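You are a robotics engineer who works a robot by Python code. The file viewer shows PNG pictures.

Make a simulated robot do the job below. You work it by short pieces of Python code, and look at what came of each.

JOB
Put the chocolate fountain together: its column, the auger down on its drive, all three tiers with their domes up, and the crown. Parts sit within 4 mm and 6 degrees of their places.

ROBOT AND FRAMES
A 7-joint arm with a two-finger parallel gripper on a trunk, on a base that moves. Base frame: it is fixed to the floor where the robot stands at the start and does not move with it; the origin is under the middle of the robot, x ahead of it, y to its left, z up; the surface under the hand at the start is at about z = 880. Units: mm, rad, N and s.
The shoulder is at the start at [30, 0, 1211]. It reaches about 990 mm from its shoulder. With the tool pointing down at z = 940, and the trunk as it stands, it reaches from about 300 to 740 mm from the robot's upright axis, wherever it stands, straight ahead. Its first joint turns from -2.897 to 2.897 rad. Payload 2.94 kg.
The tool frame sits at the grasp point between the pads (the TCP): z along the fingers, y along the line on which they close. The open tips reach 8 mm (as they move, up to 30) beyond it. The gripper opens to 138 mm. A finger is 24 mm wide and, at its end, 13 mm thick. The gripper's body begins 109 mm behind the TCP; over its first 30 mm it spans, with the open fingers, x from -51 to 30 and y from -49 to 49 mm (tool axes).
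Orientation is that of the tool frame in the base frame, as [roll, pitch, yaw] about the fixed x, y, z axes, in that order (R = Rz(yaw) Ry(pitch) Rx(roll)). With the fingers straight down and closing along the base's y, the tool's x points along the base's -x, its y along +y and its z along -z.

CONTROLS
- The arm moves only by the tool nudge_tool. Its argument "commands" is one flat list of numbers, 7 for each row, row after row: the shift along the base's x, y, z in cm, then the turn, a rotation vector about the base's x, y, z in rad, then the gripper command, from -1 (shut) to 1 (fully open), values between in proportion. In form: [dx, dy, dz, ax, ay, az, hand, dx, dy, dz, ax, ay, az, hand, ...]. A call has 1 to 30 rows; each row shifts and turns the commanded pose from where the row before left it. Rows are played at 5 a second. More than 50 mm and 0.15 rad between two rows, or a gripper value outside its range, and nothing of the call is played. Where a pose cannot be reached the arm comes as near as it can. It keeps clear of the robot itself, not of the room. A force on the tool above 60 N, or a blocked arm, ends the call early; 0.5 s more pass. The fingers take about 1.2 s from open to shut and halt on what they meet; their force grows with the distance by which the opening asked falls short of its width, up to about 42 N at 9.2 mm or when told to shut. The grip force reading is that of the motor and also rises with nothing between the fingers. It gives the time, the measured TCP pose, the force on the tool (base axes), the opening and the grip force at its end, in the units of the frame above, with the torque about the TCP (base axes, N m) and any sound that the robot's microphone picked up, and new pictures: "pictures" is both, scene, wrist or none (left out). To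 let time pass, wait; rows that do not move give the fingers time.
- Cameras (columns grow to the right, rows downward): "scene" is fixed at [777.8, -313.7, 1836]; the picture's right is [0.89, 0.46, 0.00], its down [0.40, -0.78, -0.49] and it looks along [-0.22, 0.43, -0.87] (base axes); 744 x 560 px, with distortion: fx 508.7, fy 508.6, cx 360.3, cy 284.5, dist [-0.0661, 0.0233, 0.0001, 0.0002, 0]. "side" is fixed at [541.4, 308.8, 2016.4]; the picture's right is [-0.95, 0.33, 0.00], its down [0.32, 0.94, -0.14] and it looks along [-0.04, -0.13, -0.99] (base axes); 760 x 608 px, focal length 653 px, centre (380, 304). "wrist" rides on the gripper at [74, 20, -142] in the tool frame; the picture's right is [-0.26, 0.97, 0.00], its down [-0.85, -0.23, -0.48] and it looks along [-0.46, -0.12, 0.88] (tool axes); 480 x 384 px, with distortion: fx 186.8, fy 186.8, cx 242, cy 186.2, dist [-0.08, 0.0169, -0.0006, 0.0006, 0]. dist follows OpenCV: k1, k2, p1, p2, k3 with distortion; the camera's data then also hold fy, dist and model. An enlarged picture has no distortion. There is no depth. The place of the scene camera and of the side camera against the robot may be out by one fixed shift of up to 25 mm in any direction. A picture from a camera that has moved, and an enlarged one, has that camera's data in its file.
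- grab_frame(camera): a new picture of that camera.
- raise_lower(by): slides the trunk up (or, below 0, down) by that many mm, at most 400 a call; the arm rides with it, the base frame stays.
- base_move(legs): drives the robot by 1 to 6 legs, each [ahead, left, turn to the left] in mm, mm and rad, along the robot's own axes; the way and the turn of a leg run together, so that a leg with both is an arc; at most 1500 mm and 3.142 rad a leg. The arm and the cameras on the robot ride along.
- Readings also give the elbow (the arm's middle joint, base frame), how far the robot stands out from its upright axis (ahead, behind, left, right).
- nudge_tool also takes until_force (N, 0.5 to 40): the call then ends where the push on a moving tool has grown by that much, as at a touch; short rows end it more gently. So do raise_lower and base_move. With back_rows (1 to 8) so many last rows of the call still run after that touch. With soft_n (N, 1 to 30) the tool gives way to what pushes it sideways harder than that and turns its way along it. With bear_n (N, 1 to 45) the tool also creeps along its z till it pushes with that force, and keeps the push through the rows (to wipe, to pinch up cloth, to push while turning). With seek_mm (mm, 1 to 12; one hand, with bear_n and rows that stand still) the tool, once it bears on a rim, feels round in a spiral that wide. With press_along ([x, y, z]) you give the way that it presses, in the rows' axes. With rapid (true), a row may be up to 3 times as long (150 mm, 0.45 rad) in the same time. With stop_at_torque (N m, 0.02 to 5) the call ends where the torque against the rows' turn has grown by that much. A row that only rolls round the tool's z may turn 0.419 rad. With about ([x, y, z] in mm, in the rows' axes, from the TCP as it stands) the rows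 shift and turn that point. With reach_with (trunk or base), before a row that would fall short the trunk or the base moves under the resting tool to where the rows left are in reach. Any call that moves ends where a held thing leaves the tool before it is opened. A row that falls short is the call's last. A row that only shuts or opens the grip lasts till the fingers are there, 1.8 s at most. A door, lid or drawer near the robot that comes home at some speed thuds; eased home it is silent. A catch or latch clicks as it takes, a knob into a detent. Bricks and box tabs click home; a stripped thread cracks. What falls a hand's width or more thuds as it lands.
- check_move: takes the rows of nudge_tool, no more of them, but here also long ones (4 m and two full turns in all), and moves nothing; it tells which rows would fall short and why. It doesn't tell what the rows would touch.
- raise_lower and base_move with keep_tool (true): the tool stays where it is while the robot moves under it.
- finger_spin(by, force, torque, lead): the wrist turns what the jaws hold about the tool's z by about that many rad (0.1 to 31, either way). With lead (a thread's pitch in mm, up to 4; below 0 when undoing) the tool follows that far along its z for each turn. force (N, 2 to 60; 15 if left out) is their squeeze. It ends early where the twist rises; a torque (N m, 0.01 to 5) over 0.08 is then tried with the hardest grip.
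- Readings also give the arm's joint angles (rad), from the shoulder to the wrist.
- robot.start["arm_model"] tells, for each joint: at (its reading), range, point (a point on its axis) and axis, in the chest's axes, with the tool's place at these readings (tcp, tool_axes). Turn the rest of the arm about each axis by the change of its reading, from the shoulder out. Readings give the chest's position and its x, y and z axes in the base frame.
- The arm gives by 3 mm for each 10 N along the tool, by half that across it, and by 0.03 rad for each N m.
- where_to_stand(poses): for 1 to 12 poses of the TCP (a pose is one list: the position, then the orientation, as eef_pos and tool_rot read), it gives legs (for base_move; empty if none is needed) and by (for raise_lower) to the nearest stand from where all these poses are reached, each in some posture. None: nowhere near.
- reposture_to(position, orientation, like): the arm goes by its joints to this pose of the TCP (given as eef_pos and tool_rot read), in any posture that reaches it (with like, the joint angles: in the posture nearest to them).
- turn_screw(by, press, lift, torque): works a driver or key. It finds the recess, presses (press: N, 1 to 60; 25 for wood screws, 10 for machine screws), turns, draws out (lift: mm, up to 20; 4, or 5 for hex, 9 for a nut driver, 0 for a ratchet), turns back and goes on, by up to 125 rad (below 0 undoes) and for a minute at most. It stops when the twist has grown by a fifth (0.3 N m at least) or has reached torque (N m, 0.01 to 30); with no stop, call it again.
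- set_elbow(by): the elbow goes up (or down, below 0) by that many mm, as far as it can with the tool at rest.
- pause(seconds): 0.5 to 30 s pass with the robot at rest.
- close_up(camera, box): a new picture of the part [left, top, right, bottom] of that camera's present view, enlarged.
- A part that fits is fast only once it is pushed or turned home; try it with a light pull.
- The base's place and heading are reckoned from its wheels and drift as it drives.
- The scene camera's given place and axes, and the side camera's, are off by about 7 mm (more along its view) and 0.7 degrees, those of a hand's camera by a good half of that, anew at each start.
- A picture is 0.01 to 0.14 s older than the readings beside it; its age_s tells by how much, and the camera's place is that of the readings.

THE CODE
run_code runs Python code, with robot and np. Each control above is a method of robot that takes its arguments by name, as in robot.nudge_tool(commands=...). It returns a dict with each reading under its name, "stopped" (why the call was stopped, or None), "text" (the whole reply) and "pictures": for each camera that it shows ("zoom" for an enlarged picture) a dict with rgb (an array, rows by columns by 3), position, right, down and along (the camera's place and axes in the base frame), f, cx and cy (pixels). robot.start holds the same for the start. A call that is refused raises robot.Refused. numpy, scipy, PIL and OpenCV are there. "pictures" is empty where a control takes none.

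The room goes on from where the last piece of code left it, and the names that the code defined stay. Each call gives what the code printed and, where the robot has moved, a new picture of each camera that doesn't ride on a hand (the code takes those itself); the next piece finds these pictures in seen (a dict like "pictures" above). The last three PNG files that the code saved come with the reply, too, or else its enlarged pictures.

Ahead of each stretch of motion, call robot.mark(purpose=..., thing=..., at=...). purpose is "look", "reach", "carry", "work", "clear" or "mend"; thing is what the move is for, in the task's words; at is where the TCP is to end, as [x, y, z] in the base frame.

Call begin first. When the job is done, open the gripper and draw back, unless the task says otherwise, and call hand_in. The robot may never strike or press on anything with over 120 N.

Request:
begin()

```text
The code runs in /workdir/runs/start0.
t: 0.0
eef_pos: [419.6, -104.6, 1223.3]
tool_rot: [-3.141, -0.001, 3.141]
wrist_force: [0.1, -0.1, 0.0]
torque: [0.01, 0.01, 0.01]
grip_width: 137.9
grip_force: 0.1
joint angles: [-0.103, 0.075, -0.387, 1.806, 0.03, 1.265, -0.293]
elbow: [90.7, -3.9, 1567.6]
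trunk travel left (down, up): [-431.0, 23.0]
robot x, y, heading: [-0.1, 3.4, 0.003]
stands out: [470.0, 283.0, 283.0, 283.0]
chest position: [0.3, -0.3, 1210.6]
chest axes: [[1.0, 0.0, 0.0], [0.0, 1.0, 0.0], [0.0, 0.0, 1.0]]
at 0 s; pictures: scene, side
```

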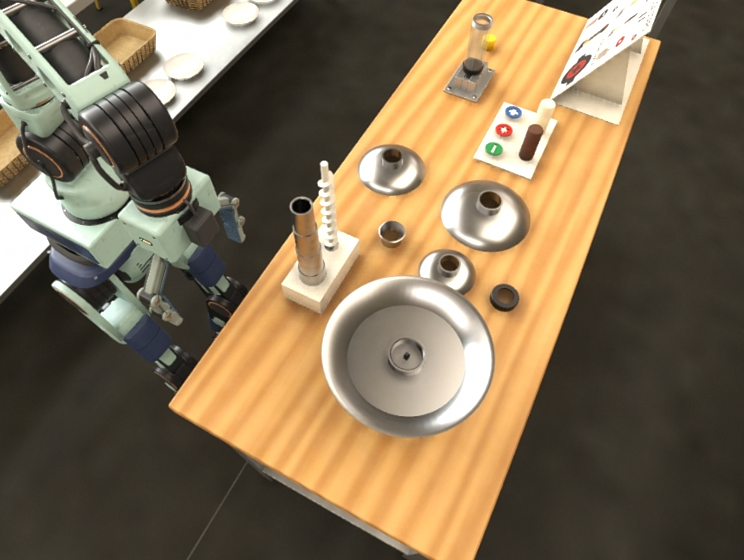

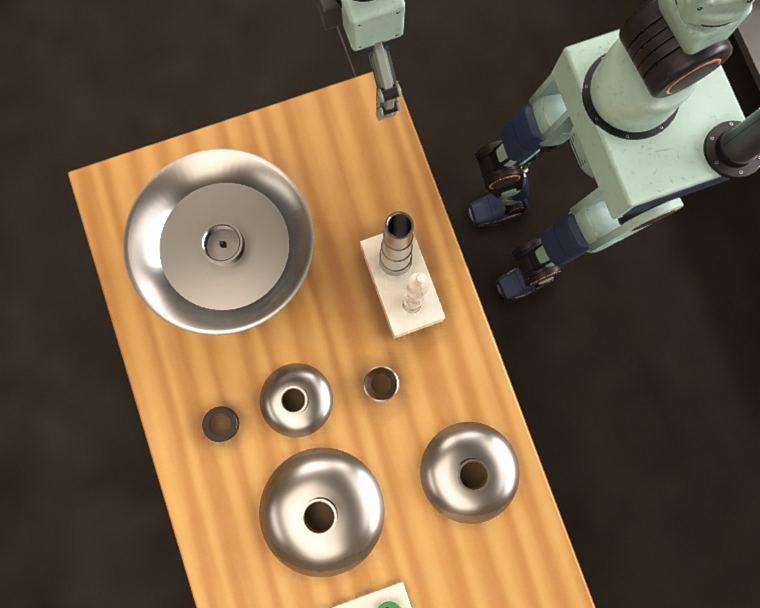

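```python
import json
print(robot.start.keys())
print(robot.start['arm_model'])
for k,v in robot.start['pictures'].items():
    print(k,{a:b for a,b in v.items() if a!='rgb'})
from PIL import Image
def sv(p,name):
    Image.fromarray(p['rgb']).save(name)
def zoom(cam,box,name):
    r=robot.close_up(camera=cam,box=box)
    p=r['pictures']['zoom']
    sv(p,name)
    return p
z1=zoom('scene',[260,140,420,320],'z1.png')
z2=zoom('scene',[350,130,550,330],'z2.png')
z3=zoom('scene',[310,260,510,450],'z3.png')
print({a:b for a,b in z1.items() if a!='rgb'}, z1['rgb'].shape)
```

```text
dict_keys(['stopped', 'text', 't', 'eef_pos', 'tool_rot', 'wrist_force', 'torque', 'grip_width', 'grip_force', 'joint angles', 'elbow', 'trunk travel left (down, up)', 'robot x, y, heading', 'stands out', 'chest position', 'chest axes', 'pictures', 'arm_model'])
{'at': [-0.10332, 0.07522, -0.38799, 1.80607, 0.02985, 1.26606, -0.29269], 'range': [[-2.86234, 2.86234], [-1.46608, 2.05949], [-2.56563, 2.56563], [0.03491, 2.56563], [-2.86234, 2.86234], [-2.00713, 2.00713], [-3.00197, 3.00197]], 'point': [[30.0, 0.0, -140.0], [30.0, 0.0, 0.0], [38.1, 0.8, 107.7], [89.7, -6.8, 356.6], [202.1, -39.6, 355.6], [419.5, -105.1, 284.2], [419.5, -105.1, 214.2]], 'axis': [[0.0, 0.0, -1.0], [-0.1032, 0.9947, 0.0], [0.0747, 0.0078, 0.9972], [0.2796, 0.9597, -0.0284], [0.9134, -0.275, -0.3002], [0.2883, 0.9575, 0.0001], [0.0, 0.0001, -1.0]], 'slides': [False, False, False, False, False, False, False], 'tcp': [419.5, -105.0, 12.2], 'tool_axes': [[-1.0, -0.0001, 0.0], [-0.0001, 1.0, 0.0001], [0.0, 0.0001, -1.0]]}
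scene {'position': array([ 777.8, -313.7, 1836. ]), 'right': array([0.8872, 0.4615, 0.    ]), 'down': array([ 0.4033, -0.7754, -0.4859]), 'along': array([-0.2242,  0.4311, -0.874 ]), 'f': 508.7, 'cx': 360.3, 'cy': 284.5, 'fy': 508.6, 'dist': array([-0.0661,  0.0233,  0.0001,  0.0002,  0.    ]), 'model': 'radial', 'age_s': 0.099}
wrist {'position': array([ 346.7,  -86.1, 1366.7]), 'right': array([2.616e-01, 9.652e-01, 2.000e-04]), 'down': array([ 0.8486, -0.23  ,  0.4764]), 'along': array([ 0.4599, -0.1245, -0.8792]), 'f': 186.8, 'cx': 242.0, 'cy': 186.2, 'fy': 186.8, 'dist': array([-0.08  ,  0.0169, -0.0006,  0.0006,  0.    ]), 'model': 'radial', 'age_s': 0.088}
side {'position': array([ 541.4,  308.8, 2016.4]), 'right': array([-0.9454,  0.3259,  0.    ]), 'down': array([ 0.3229,  0.9366, -0.1361]), 'along': array([-0.0443, -0.1286, -0.9907]), 'f': 653.1, 'cx': 380.0, 'cy': 304.0, 'age_s': 0.099}
{'position': array([ 777.8, -313.7, 1836. ]), 'right': array([0.8872, 0.4615, 0.    ]), 'down': array([ 0.4033, -0.7754, -0.4859]), 'along': array([-0.2242,  0.4311, -0.874 ]), 'f': 1583.6, 'cx': 435.8, 'cy': 453.4, 'age_s': 0.099} (564, 744, 3)
at 0 s; pictures: z1.png, z2.png, z3.png
```

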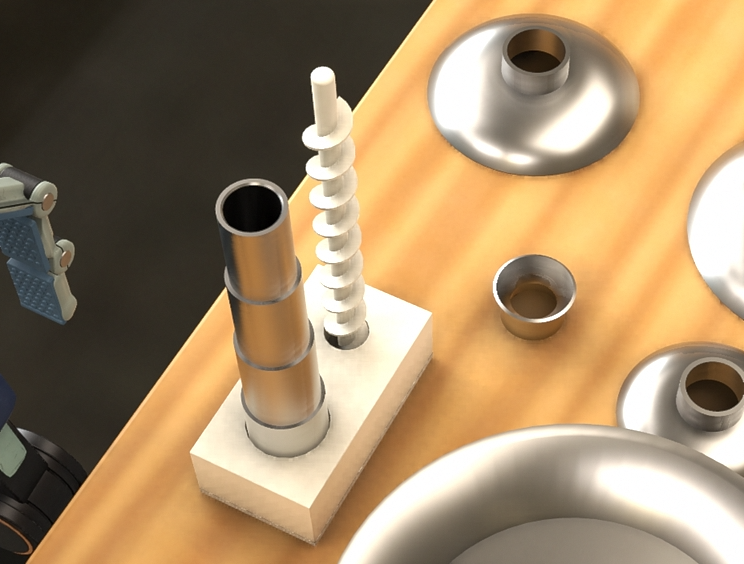

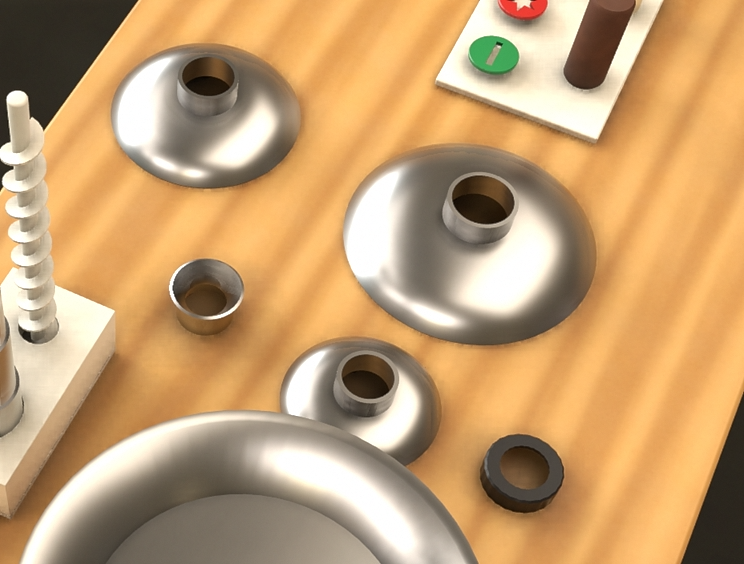

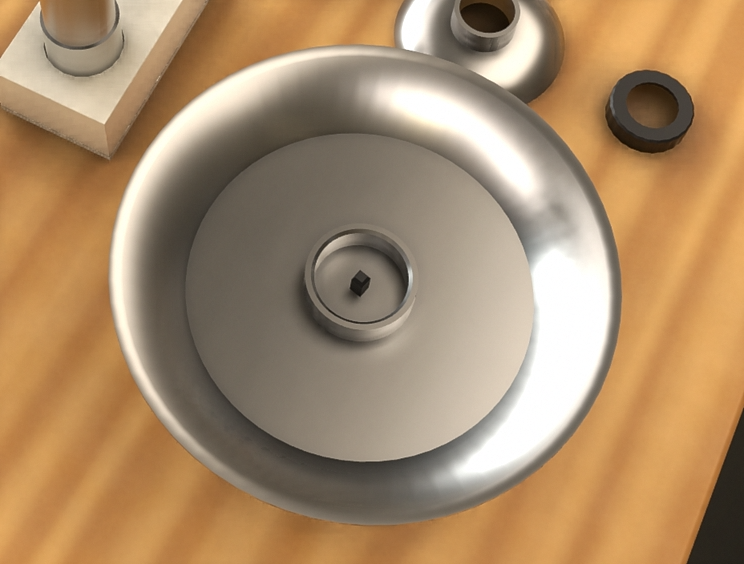

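```python
s1=zoom('side',[330,190,490,350],'z1.png')
s2=zoom('side',[180,200,280,290],'z2.png')
sv(robot.start['pictures']['wrist'],'z3.png')
```

```text
at 0 s; pictures: z1.png, z2.png, z3.png
```

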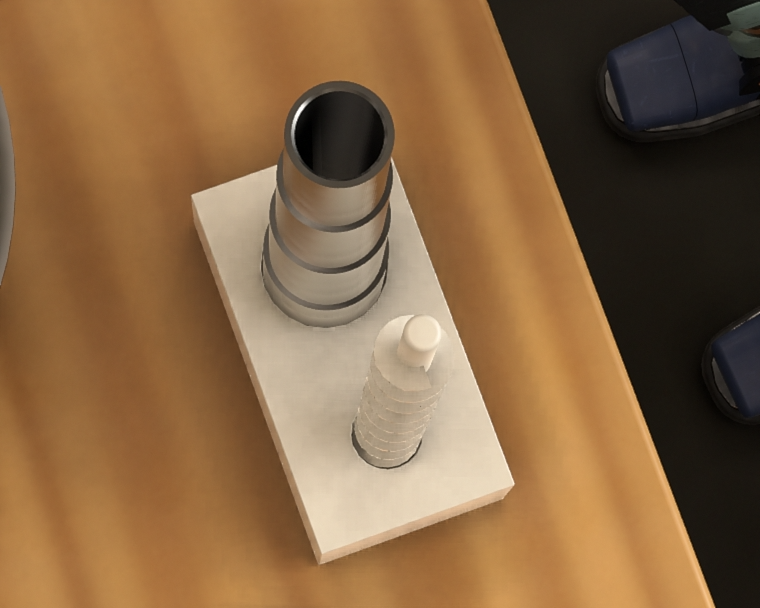

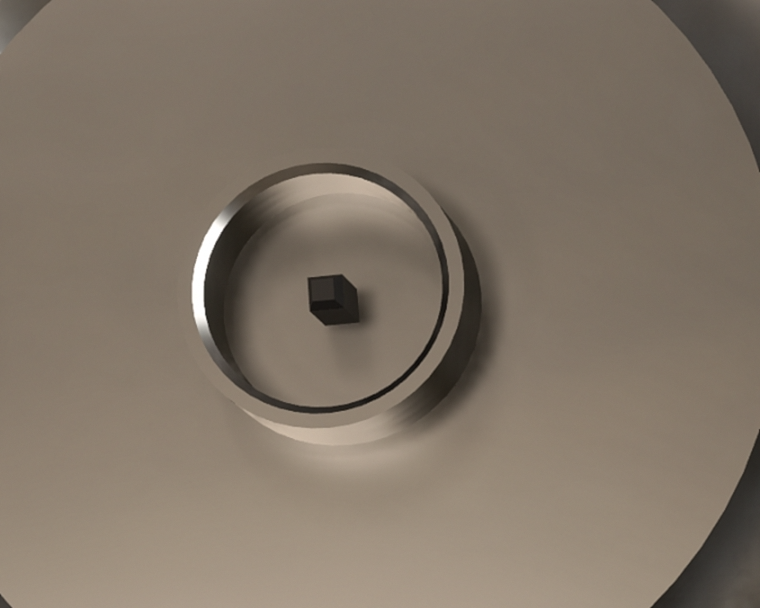

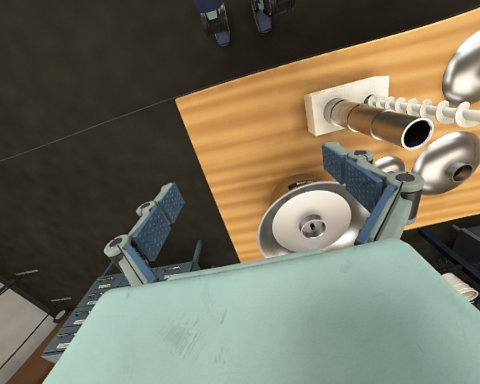

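```python
a1=zoom('scene',[366,325,446,385],'z1.png')
a2=zoom('scene',[270,150,390,290],'z2.png')
a3=zoom('side',[180,340,540,590],'z3.png')
```

```text
at 0 s; pictures: z1.png, z2.png, z3.png
```

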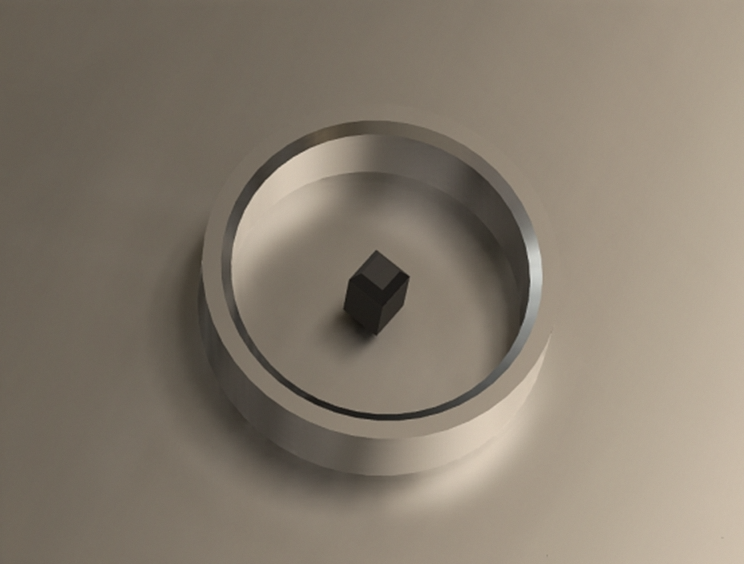

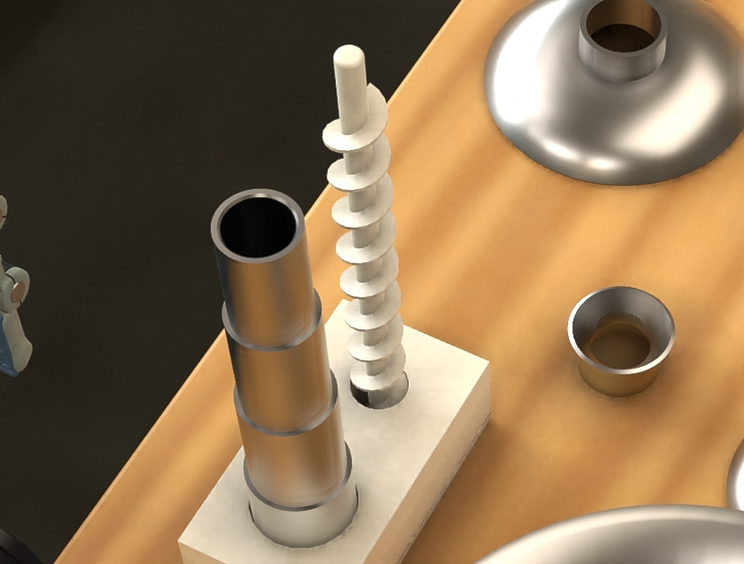

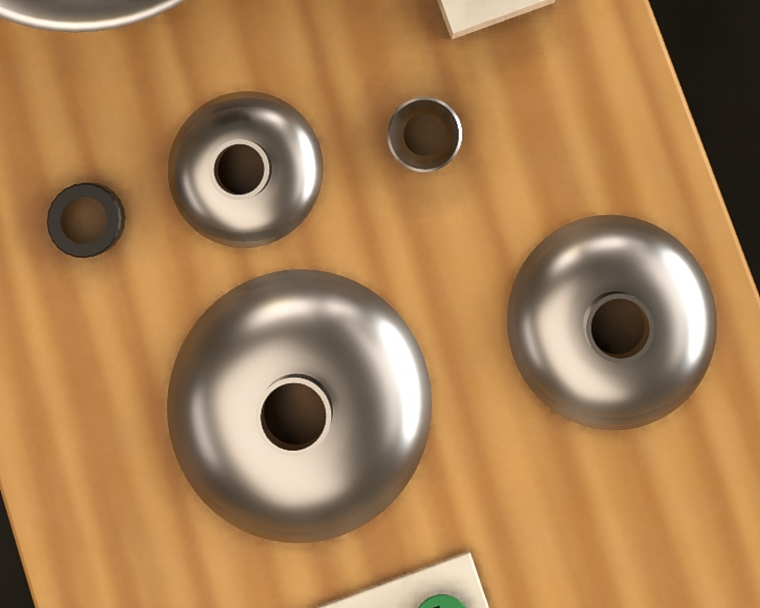

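```python
b1=zoom('scene',[430,0,680,180],'z1.png')
w1=zoom('wrist',[290,60,480,200],'z2.png')
w2=zoom('wrist',[250,170,380,270],'z3.png')
for p in (w1,w2): print({a:b for a,b in p.items() if a!='rgb'}, p['rgb'].shape)
```

```text
{'position': array([ 346.7,  -86.1, 1366.7]), 'right': array([2.616e-01, 9.652e-01, 2.000e-04]), 'down': array([ 0.8486, -0.23  ,  0.4764]), 'along': array([ 0.4599, -0.1245, -0.8792]), 'f': 420.2, 'cx': -108.7, 'cy': 330.5, 'age_s': 0.088} (384, 480, 3)
{'position': array([ 346.7,  -86.1, 1366.7]), 'right': array([2.616e-01, 9.652e-01, 2.000e-04]), 'down': array([ 0.8486, -0.23  ,  0.4764]), 'along': array([ 0.4599, -0.1245, -0.8792]), 'f': 650.3, 'cx': -28.0, 'cy': 66.9, 'age_s': 0.088} (384, 480, 3)
at 0 s; pictures: z1.png, z2.png, z3.png
```

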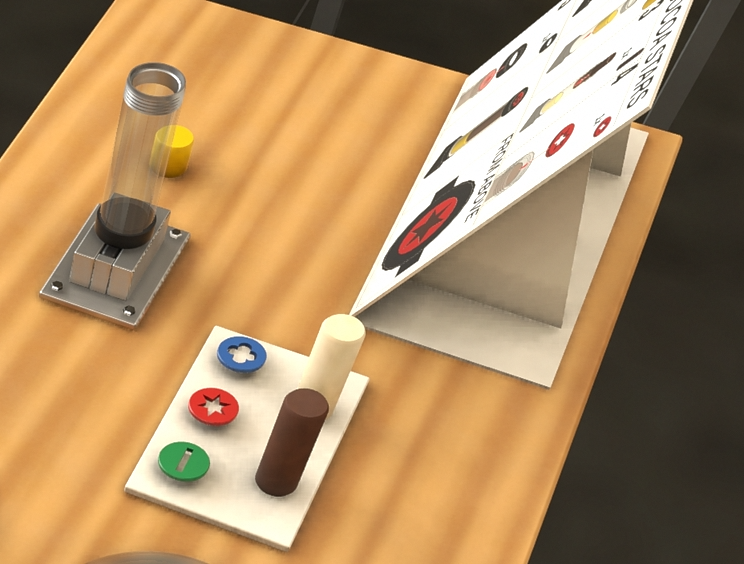

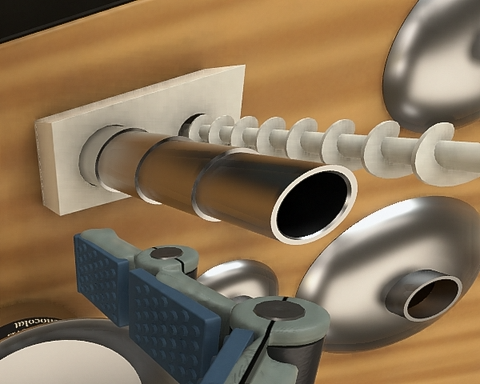

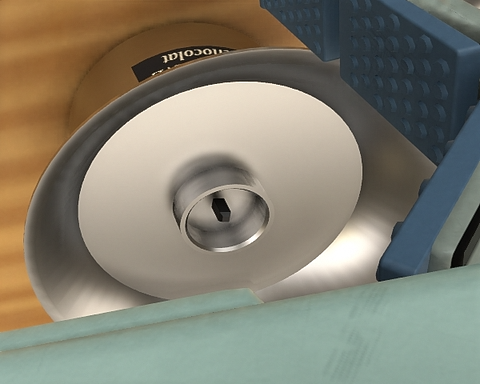

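```python
import cv2
from scipy.spatial.transform import Rotation as Rot
from scipy.optimize import least_squares
np.set_printoptions(precision=2,suppress=True,linewidth=160)
def camR(p):
    M=np.array([p['right'],p['down'],p['along']],float)
    u,s,vt=np.linalg.svd(M); return u@vt
def ray(p,uv):
    u,v=uv
    if 'dist' in p:
        K=np.array([[p['f'],0,p['cx']],[0,p.get('fy',p['f']),p['cy']],[0,0,1]])
        x,y=cv2.undistortPointsIter(np.array([[[u,v]]],float),K,np.array(p['dist']),None,None,(3,100,1e-10))[0,0]
    else:
        x,y=(u-p['cx'])/p['f'],(v-p['cy'])/p['f']
    d=camR(p).T@np.array([x,y,1.]); return np.array(p['position'],float),d/np.linalg.norm(d)
def proj(p,X):
    X=np.atleast_2d(X).astype(float)
    c=(X-p['position'])@camR(p).T
    x,y=c[:,0]/c[:,2],c[:,1]/c[:,2]
    if 'dist' in p:
        k1,k2,p1,p2,k3=p['dist']; r2=x*x+y*y
        s=1+k1*r2+k2*r2**2+k3*r2**3
        x,y=x*s+2*p1*x*y+p2*(r2+2*x*x), y*s+p1*(r2+2*y*y)+2*p2*x*y
    return np.c_[p['f']*x+p['cx'],p.get('fy',p['f'])*y+p['cy']]
def tri(*obs):
    A=np.zeros((3,3));b=np.zeros(3);rs=[]
    for p,uv in obs:
        o,d=ray(p,uv);M=np.eye(3)-np.outer(d,d);A+=M;b+=M@o;rs.append((M,o))
    X=np.linalg.solve(A,b)
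    return X,np.array([np.linalg.norm(M@(X-o)) for M,o in rs])
def onz(p,uv,z):
    o,d=ray(p,uv);return o+d*(z-o[2])/d[2]
print('col top',tri((a2,(258,226)),(s1,(339.5,134))),tri((a2,(258,226)),(s1,(339.5,134)),(w1,(314,205))))
print('aug top',tri((a2,(349,54)),(s1,(422,332))))
print('drive top',tri((a1,(378,270)),(s2,(323,290))),tri((a1,(378,270)),(s2,(323,290)),(w2,(224,216))))
print('crown',tri((a2,(621,329)),(a3,(425,134))))
print('small',tri((z2,(366,376)),(a3,(240,169))))
print('mid',tri((z2,(208,75)),(a3,(620,328))))
print('big',tri((z2,(481,198)),(a3,(295,415))))
print('stand corners',tri((z1,(191,453)),(s1,(392,156))),tri((z1,(313,509)),(s1,(191,196))),tri((z1,(432,313)),(s1,(320,554))))
print('stand corners w',tri((z1,(313,509)),(s1,(191,196)),(w1,(60,215))))
sc=robot.start['pictures']['scene'];sd=robot.start['pictures']['side'];wr=robot.start['pictures']['wrist']
print('table corner',tri((sc,(169,405)),(wr,(175,98))))
```

```text
col top (array([ 446.04,  106.34, 1161.21]), array([2.48, 2.48])) (array([ 444.73,  105.89, 1156.21]), array([4.15, 2.33, 2.56]))
aug top (array([ 445.44,  186.59, 1186.  ]), array([2.8, 2.8]))
drive top (array([ 700.47,    6.78, 1015.41]), array([0.64, 0.64])) (array([ 700.02,    6.5 , 1009.54]), array([2.68, 1.77, 2.15]))
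crown (array([536.75, 294.53, 908.72]), array([3.19, 3.19]))
small (array([682.81, 272.53, 916.56]), array([2.12, 2.12]))
mid (array([444.26, 484.68, 924.5 ]), array([4.43, 4.43]))
big (array([700.23, 463.53, 928.38]), array([3.38, 3.38]))
stand corners (array([397.13,  64.75, 916.82]), array([0.49, 0.49])) (array([492.67,  57.74, 934.38]), array([3.1, 3.1])) (array([490.48, 227.3 , 933.2 ]), array([2.68, 2.68]))
stand corners w (array([491.47,  57.07, 929.86]), array([4.45, 2.46, 2.26]))
table corner (array([ 326.35, -247.59,  877.36]), array([1.4, 1.4]))
at 0 s; pictures: none, as the robot has not moved
```

```python
def zat(cam,X,half=None,name=None,full=None):
    p=full or {'scene':sc,'side':sd}[cam]
    H,W=p['rgb'].shape[:2]
    hw=half or W/12; hh=hw*H/W
    u,v=proj(p,X)[0]
    u=min(max(u,hw),W-hw);v=min(max(v,hh),H-hh)
    q=robot.close_up(camera=cam,box=[float(u-hw),float(v-hh),float(u+hw),float(v+hh)])['pictures']['zoom']
    q['cam']=cam
    if name: sv(q,name)
    return q
def mont(ps,name,cols=2):
    ims=[p['rgb'] if isinstance(p,dict) else p for p in ps]
    H=max(i.shape[0] for i in ims);W=max(i.shape[1] for i in ims)
    rows=(len(ims)+cols-1)//cols
    M=np.zeros((H*rows,W*cols,3),np.uint8)
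    for k,i in enumerate(ims):
        M[(k//cols)*H:(k//cols)*H+i.shape[0],(k%cols)*W:(k%cols)*W+i.shape[1]]=i
    Image.fromarray(M).save(name)
P0=dict(coltop=[446,106,1161],colfoot=[446,104,950],augtop=[445,186,1170],augfoot=[445,186,935],socket=[700,6,1012],crown=[537,294,900],small=[683,272,905],mid=[444,484,915],big=[700,463,918])
Z={}
for k,X in P0.items():
    for c in ('scene','side'):
        Z[k,c]=zat(c,X)
q=zat('scene',[445,186,935],half=25)
q2=zat('scene',[537,294,900],half=25)
mont([q,q2],'z1.png')
mont([Z['small','scene'],Z['big','scene']],'z2.png')
q3=zat('wrist',[445,186,935],half=20,full=wr)
q4=zat('scene',[445,186,1170],half=25)
mont([q3,q4],'z3.png')
```

```text
at 0 s; pictures: z1.png, z2.png, z3.png
```

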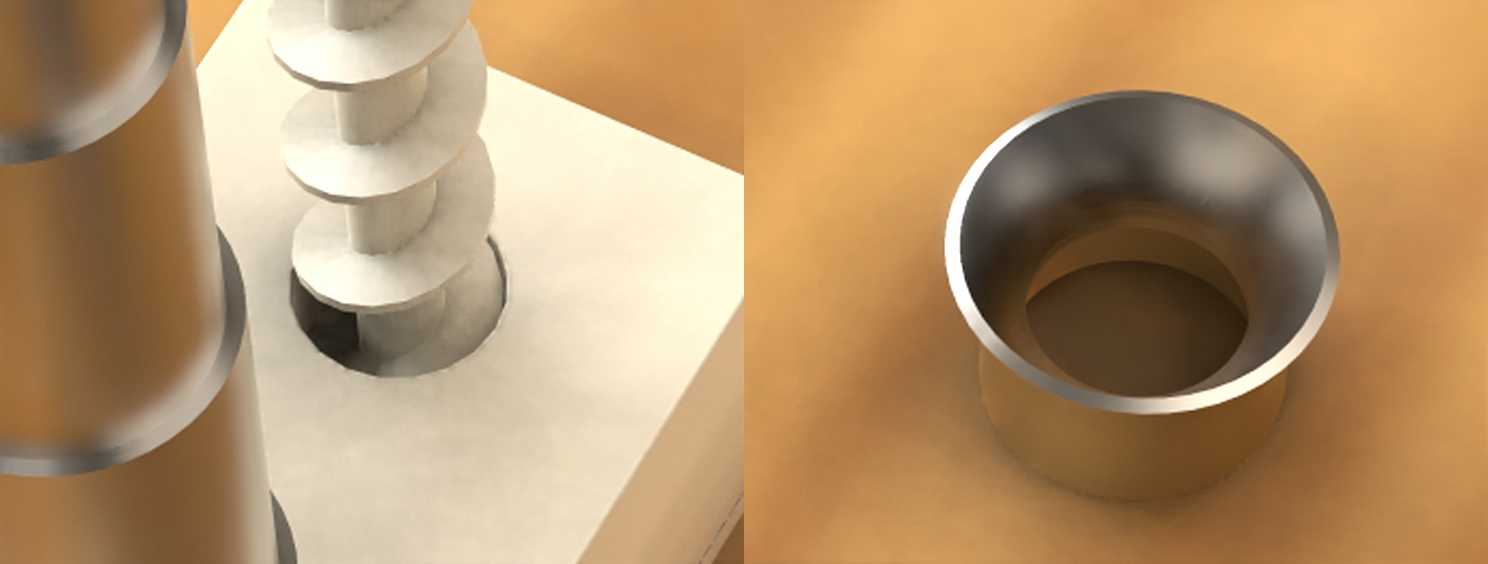

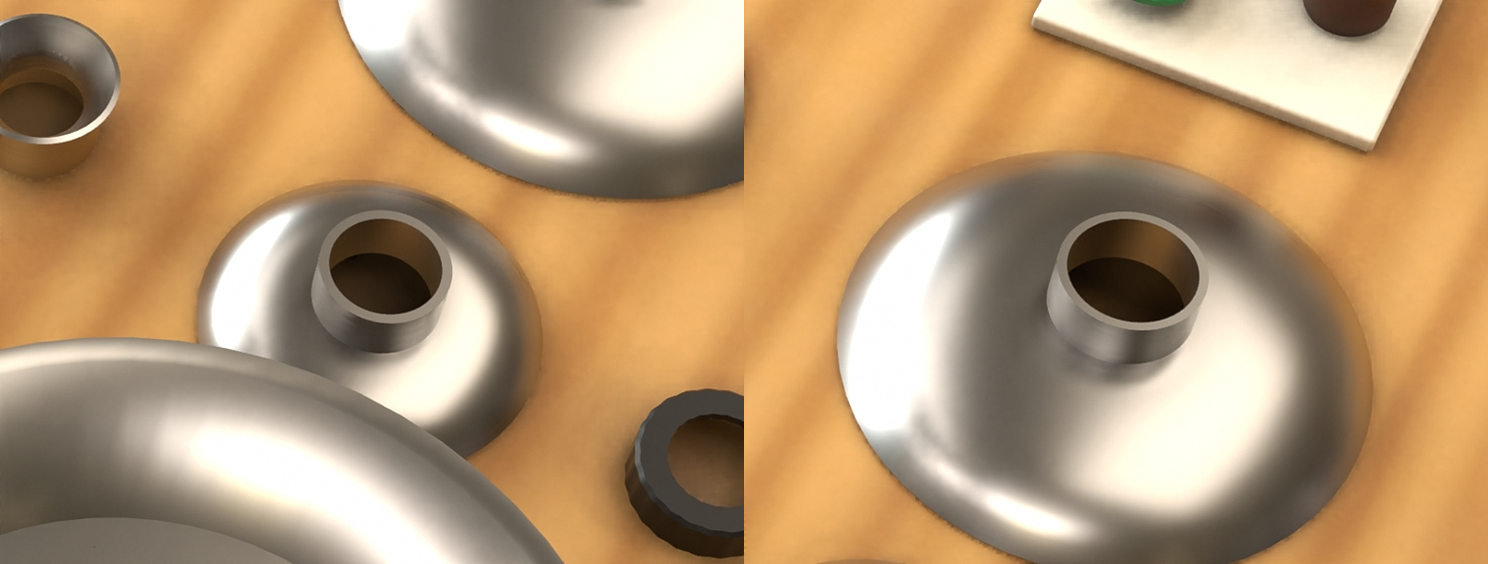

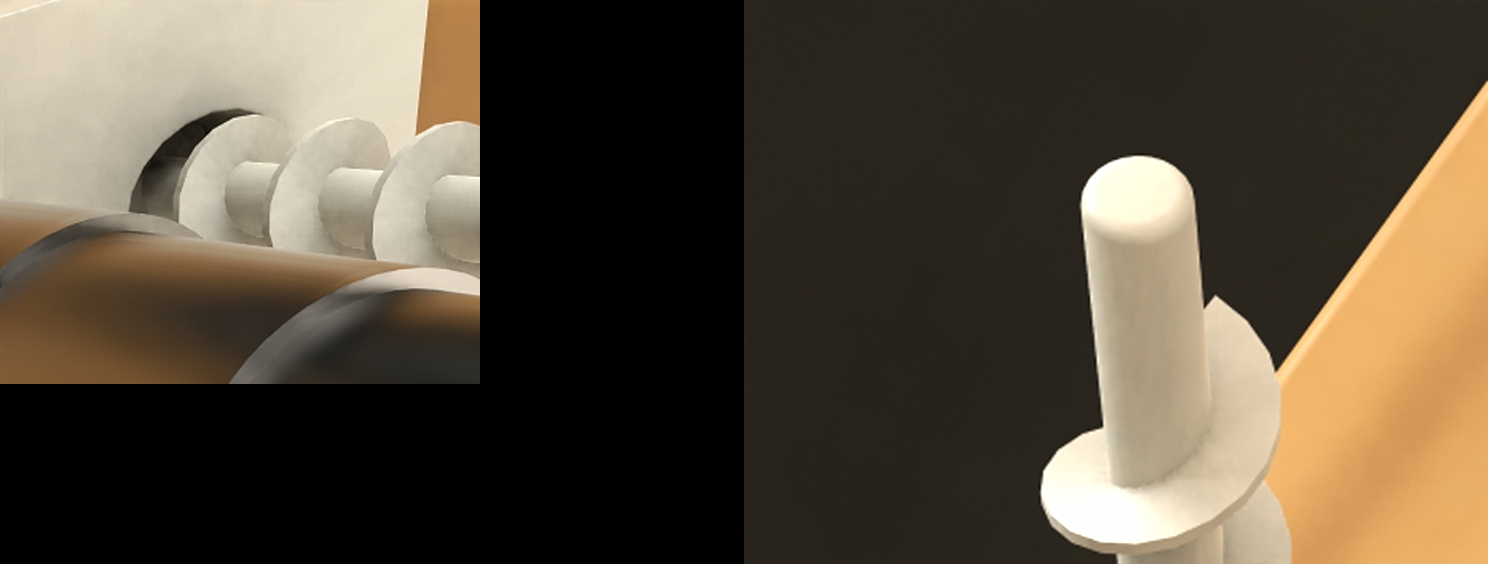

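```python
from scipy.ndimage import map_coordinates, gaussian_filter
P1=dict(coltop=[445,106,1158],socket=[700,6,1014],crown=[537,294,908],small=[683,272,916],mid=[444,484,924],big=[700,463,928])
Z={}
for k,X in P1.items():
    for c in ('scene','side'):
        Z[k,c]=zat(c,X,half=26)
for k in ('coltop','socket','big'):
    Z[k,'wrist']=zat('wrist',P1[k],half=24,full=wr)
def small(p,s=0.5): return cv2.resize(p['rgb'] if isinstance(p,dict) else p,None,fx=s,fy=s,interpolation=cv2.INTER_AREA)
mont([small(Z[k,'scene']) for k in P1],'z1.png',3)
mont([small(Z[k,'side']) for k in P1],'z2.png',3)
mont([Z[k,'wrist'] for k in ('coltop','socket','big')],'z3.png',3)
```

```text
at 0 s; pictures: z1.png, z2.png, z3.png
```

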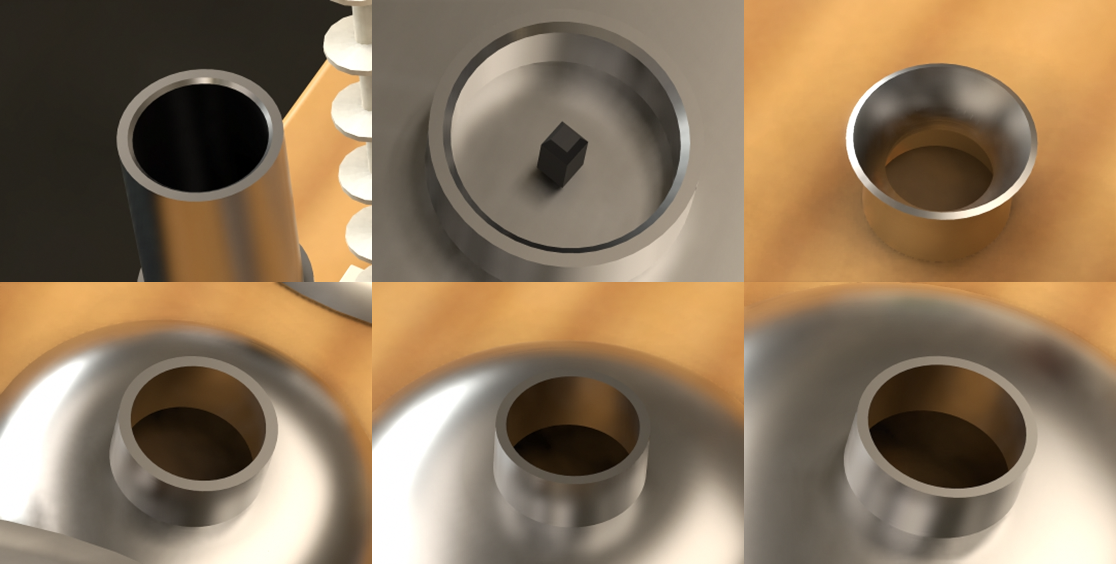

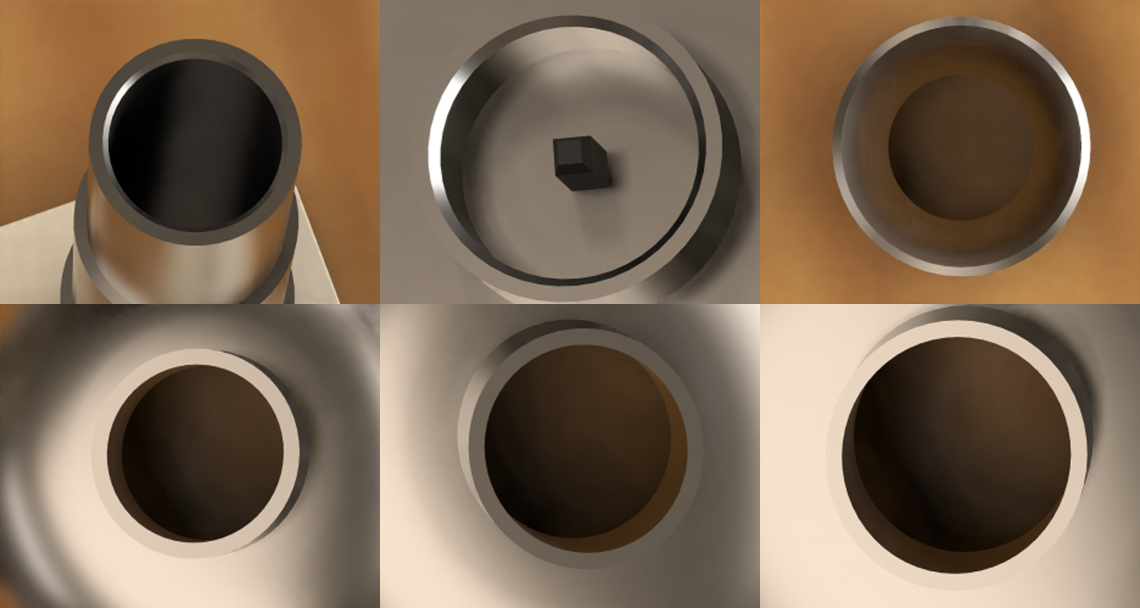

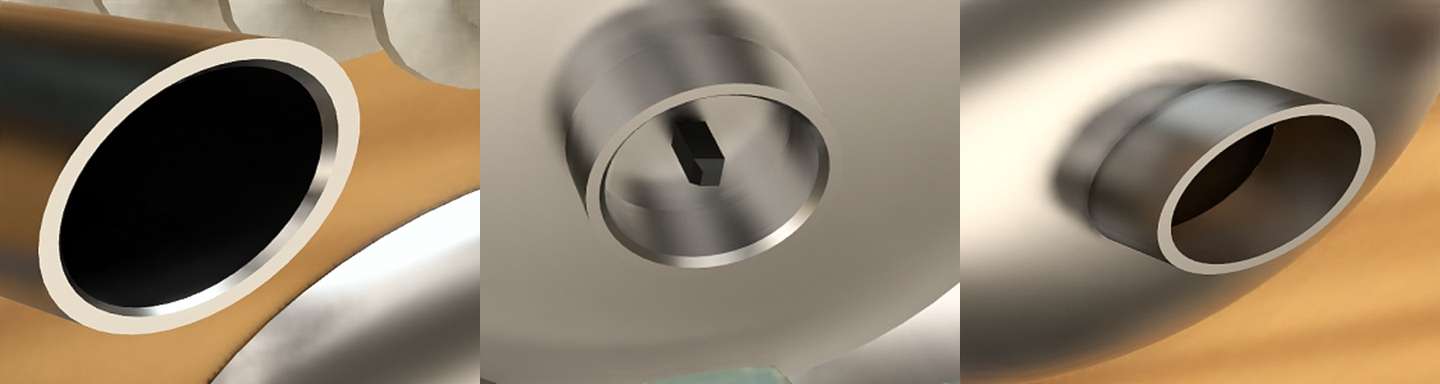

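```python
def circ3(c,r,n=120,a=None):
    a=np.linspace(0,2*np.pi,n,endpoint=False) if a is None else a
    return np.c_[c[0]+r*np.cos(a),c[1]+r*np.sin(a),np.full(len(a),c[2])]
def fitc(P,rob=0.15):
    A=np.c_[2*P[:,:2],np.ones(len(P))];s=np.linalg.lstsq(A,(P[:,:2]**2).sum(1),rcond=None)[0]
    x0=[s[0],s[1],np.sqrt(s[2]+s[0]**2+s[1]**2)]
    f=lambda x:np.hypot(P[:,0]-x[0],P[:,1]-x[1])-x[2]
    o=least_squares(f,x0,loss='cauchy',f_scale=rob);return o.x,f(o.x)
def edgefit(p,seeds,z,win=(7,4,3),arc=None):
    P=np.array([onz(p,s,z) for s in seeds]);x,_=fitc(P,2)
    im=np.stack([gaussian_filter(np.sqrt(p['rgb'][...,k].astype(float)),1.0) for k in range(3)])
    a=None if arc is None else np.radians(np.linspace(arc[0],arc[1],90))
    for w in win:
        c=[x[0],x[1],z];U=proj(p,circ3(c,x[2],a=a));T=np.gradient(U,axis=0);N=np.c_[T[:,1],-T[:,0]];N/=np.linalg.norm(N,axis=1)[:,None]
        t=np.arange(-w-1,w+1.01,0.25);pts=[]
        for u,n in zip(U,N):
            q=u+t[:,None]*n
            if q.min()<1 or q[:,0].max()>im.shape[2]-2 or q[:,1].max()>im.shape[1]-2: continue
            v=np.stack([map_coordinates(im[k],[q[:,1],q[:,0]],order=1) for k in range(3)])
            g=np.linalg.norm(v[:,8:]-v[:,:-8],axis=0);j=g.argmax()
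            if g[j]>0.35 and 0<j<len(g)-1: pts.append(q[j+4])
        pts=np.array(pts);P=np.array([onz(p,s,z) for s in pts]);x,res=fitc(P)
    ok=np.abs(res)<max(0.15,2.5*np.median(np.abs(res)))
    return dict(p=p,pts=pts[ok],c=np.array([x[0],x[1],z]),r=x[2],rms=res[ok].std(),n=ok.sum())
def draw(p,curves,col=(0,255,0)):
    im=np.ascontiguousarray(p['rgb'].copy())
    for C in curves:
        for u in proj(p,C):
            if np.all(np.abs(u)<5000): cv2.circle(im,(int(round(u[0])),int(round(u[1]))),1,col,-1)
    return im
def S(pts,ox=0,oy=0,s=2): return [((u-ox)*s,(v-oy)*s) for u,v in pts]
seeds={('coltop','scene'):S([(117,138),(203,69),(284,130),(198,201)]),
('socket','scene'):S([(443,135),(562,22),(690,140),(570,253)],372),
('crown','scene'):S([(846,140),(938,63),(1038,145),(945,220)],744),
('small','scene'):S([(131,418),(195,366),(266,427),(203,481)],0,282),
('mid','scene'):S([(506,426),(572,376),(640,426),(574,476)],372,282),
('big','scene'):S([(868,418),(940,365),(1026,434),(955,488)],744,282),
('coltop','side'):S([(89,142),(195,39),(301,142),(195,245)]),
('socket','side'):S([(428,155),(572,15),(706,148),(563,286)],380),
('crown','side'):S([(832,146),(962,16),(1091,146),(962,276)],760),
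('small','side'):S([(107,454),(196,365),(284,454),(195,542)],0,304),
('mid','side'):S([(485,448),(586,344),(688,448),(586,552)],380,304),
('big','side'):S([(842,455),(957,337),(1071,455),(956,573)],760,304),
('coltop','wrist'):S([(39,255),(278,38),(360,115),(130,334)],0,0,1),
('socket','wrist'):S([(599,195),(730,95),(829,162),(700,267)],480,0,1),
('big','wrist'):S([(1171,228),(1312,114),(1362,150),(1220,264)],960,0,1)}
F={}
for k,s in seeds.items():
    F[k]=edgefit(Z[k],s,P1[k[0]][2]);f=F[k];print(k,f['c'],round(f['r'],2),round(f['rms'],3),f['n'])
mont([small(draw(F[k]['p'],[circ3(F[k]['c'],F[k]['r'])])) for k in F],'z1.png',4)
mont([zat('scene',[419.6,-35,1240],half=45),zat('scene',[419.6,-175,1240],half=45)],'z2.png')
mont([zat('side',[419.6,-70,1240],half=60)],'z3.png',1)
```

```text
('coltop', 'scene') [ 446.67  109.19 1158.  ] 19.55 0.045 119
('socket', 'scene') [ 701.25    8.13 1014.  ] 29.71 0.042 120
('crown', 'scene') [539.99 296.01 908.  ] 29.6 0.091 115
('small', 'scene') [686.23 273.94 916.  ] 20.02 0.053 120
('mid', 'scene') [449.01 485.52 924.  ] 22.42 0.069 111
('big', 'scene') [705.23 464.7  928.  ] 25.01 0.065 116
('coltop', 'side') [ 443.45  104.5  1158.  ] 19.61 0.036 120
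('socket', 'side') [ 700.48    5.31 1014.  ] 29.77 0.045 119
('crown', 'side') [534.15 293.56 908.  ] 29.73 0.044 120
('small', 'side') [681.72 271.8  916.  ] 20.08 0.036 120
('mid', 'side') [440.   483.51 924.  ] 22.59 0.031 120
('big', 'side') [698.61 463.18 928.  ] 25.15 0.036 120
('coltop', 'wrist') [ 443.28  100.63 1158.  ] 19.06 0.037 120
('socket', 'wrist') [ 697.94    5.65 1014.  ] 29.37 0.078 101
('big', 'wrist') [698.56 458.51 928.  ] 24.82 0.058 114
at 0 s; pictures: z1.png, z2.png, z3.png
```

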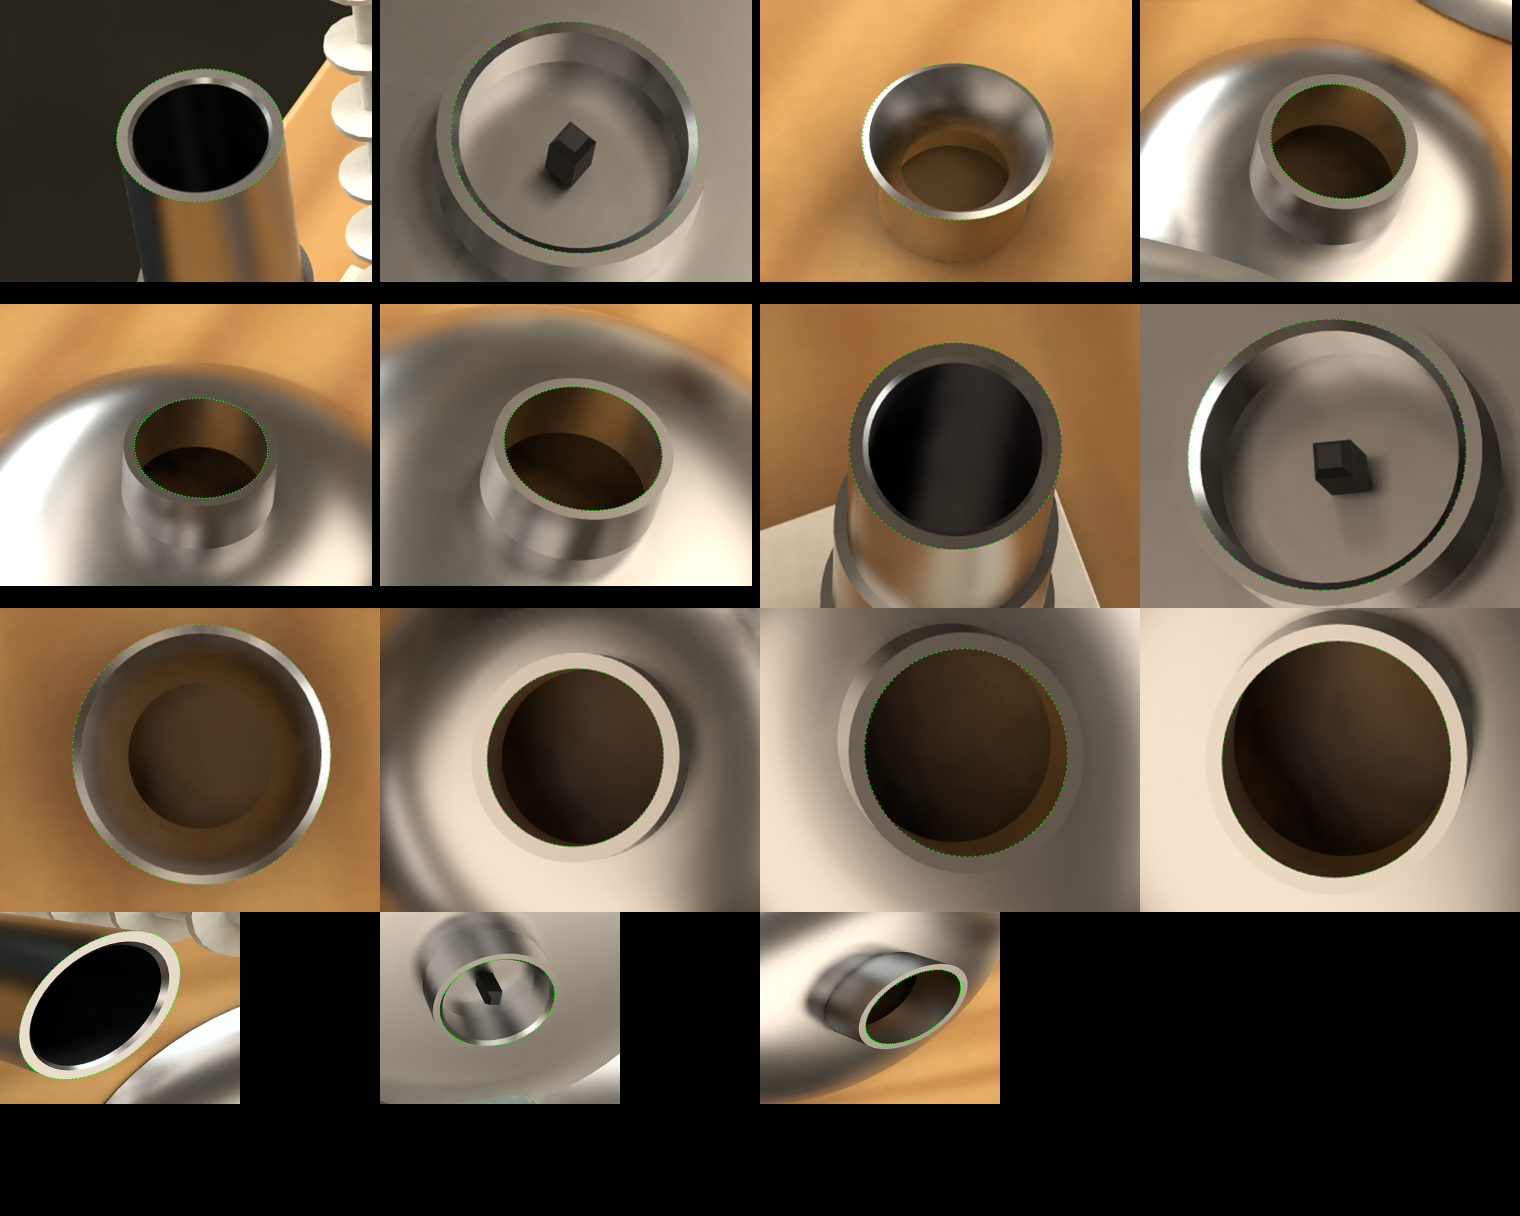

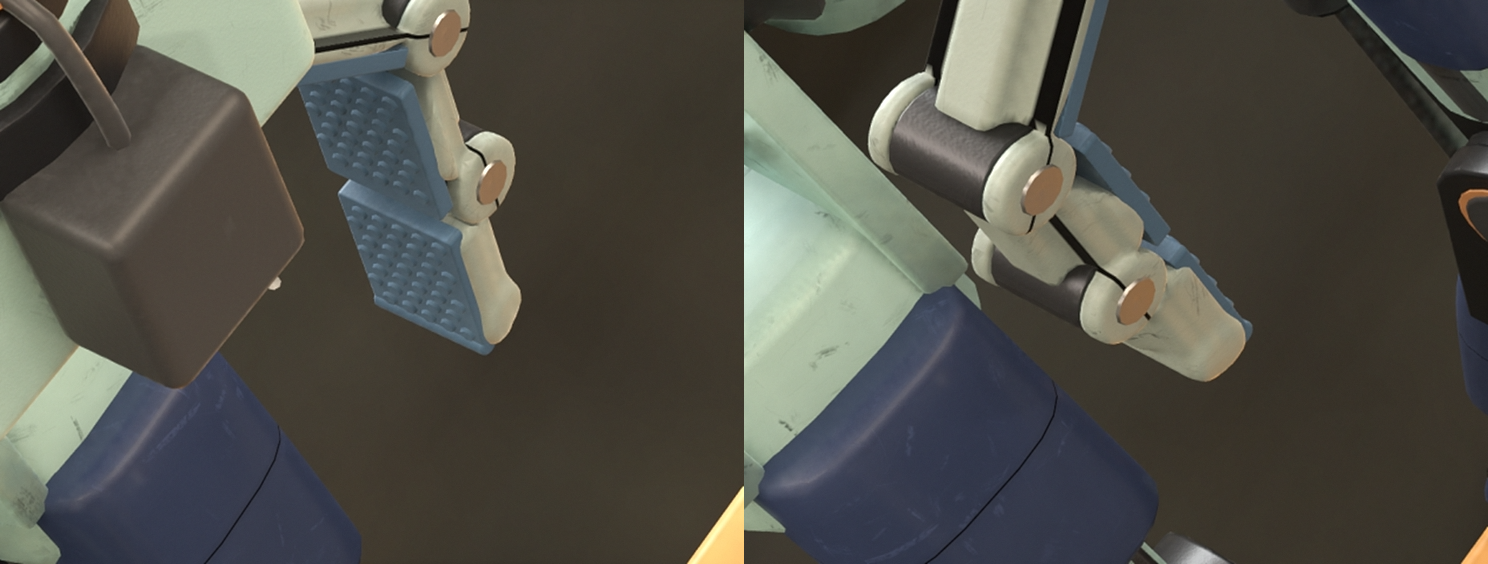

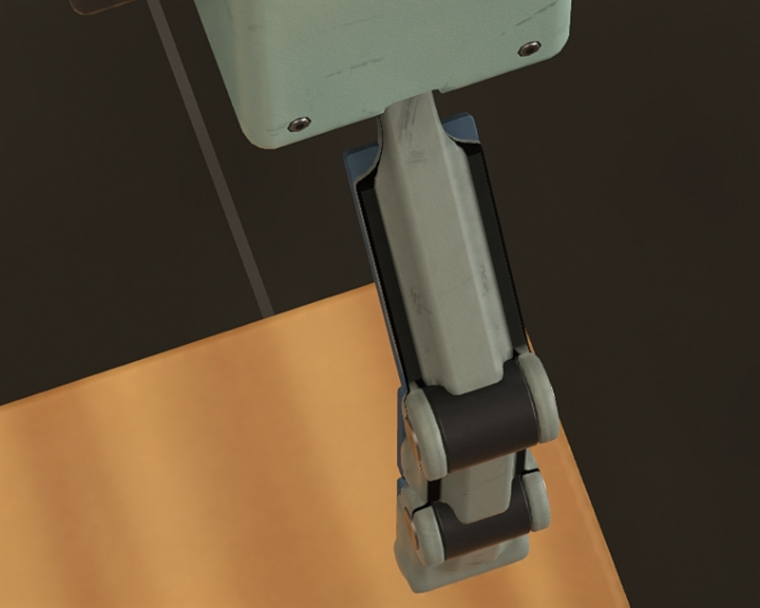

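```python
def Rt(psi,th):
    p,t=np.radians([psi,th])
    z=np.array([np.sin(t)*np.cos(p),np.sin(t)*np.sin(p),-np.cos(t)]);y=np.array([-np.sin(p),np.cos(p),0]);return np.c_[np.cross(y,z),y,z]
def Rof(r): return Rot.from_euler('xyz',r['tool_rot']).as_matrix()
last=robot.start
def gcmd(w): return float(np.clip(w/69-1,-1,1))
def torows(poses,p0=None,R0=None):
    p=np.array(last['eef_pos'],float) if p0 is None else p0;R=Rof(last) if R0 is None else R0;out=[]
    for q,Q,g in poses:
        q=np.array(q,float);out+=list((q-p)/10)+list(Rot.from_matrix(Q@R.T).as_rotvec())+[g];p,R=q,Q
    return [float(x) for x in out]
def chk(wps):
    r=robot.check_move(commands=torows([(w[:3],Rt(w[3],w[4]),0) for w in wps]));print(r['text'])
chk([(405,55,1200,50,45),(438,98,1140,50,45),(438,98,1320,50,45),(690,4,1330,15,45),(690,4,1250,15,45)])
for psi in (-20,20,60,75):
    print(psi);chk([(640,4,1300,15,45),(435,186,1230,psi,60),(435,186,1180,psi,60),(435,186,1300,psi,60),(560,100,1580,psi/2,60),(688,6,1585,0,60),(688,6,1310,0,60),(690,-3,1310,45,60),(690,15,1310,-45,60)])
am=robot.start['arm_model']
def fk(q):
    T=np.eye(4);pts=[]
    for i in range(7):
        a=np.array(am['axis'][i]);a=a/np.linalg.norm(a);p=np.array(am['point'][i])
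        pts.append(T[:3,:3]@p+T[:3,3])
        R=Rot.from_rotvec(a*(q[i]-am['at'][i])).as_matrix();M=np.eye(4);M[:3,:3]=R;M[:3,3]=p-R@p;T=T@M
    return T[:3,:3]@am['tcp']+T[:3,3],T[:3,:3]@np.array(am['tool_axes']).T,np.array(pts)
for e in (0.035,0.3,2.4,2.565):
    q=np.array(am['at']);q[3]=e;_,_,P=fk(q);print(e,np.linalg.norm(P[5]-P[1]))
```

```text
every row is in reach
-20
would fall short: row 2 (row 2: the arm would meet the robot's body; short by 12.0 mm and 0.035 rad; another posture of the arm reaches the last pose; with reach_with the robot looks for a place from which the rows are in reach)
20
would fall short: row 2, 3, 4, 8, 9 (row 2: joint 4 at its end (1 is at the shoulder); short by 9.0 mm and 0.017 rad; another posture of the arm reaches the last pose; with reach_with the robot looks for a place from which the rows are in reach)
60
every row is in reach
75
every row is in reach
0.035 711.0927157220883
0.3 712.2647015706888
2.4 321.2301907335743
2.565 267.68672341678547
at 0 s; pictures: scene, side
```

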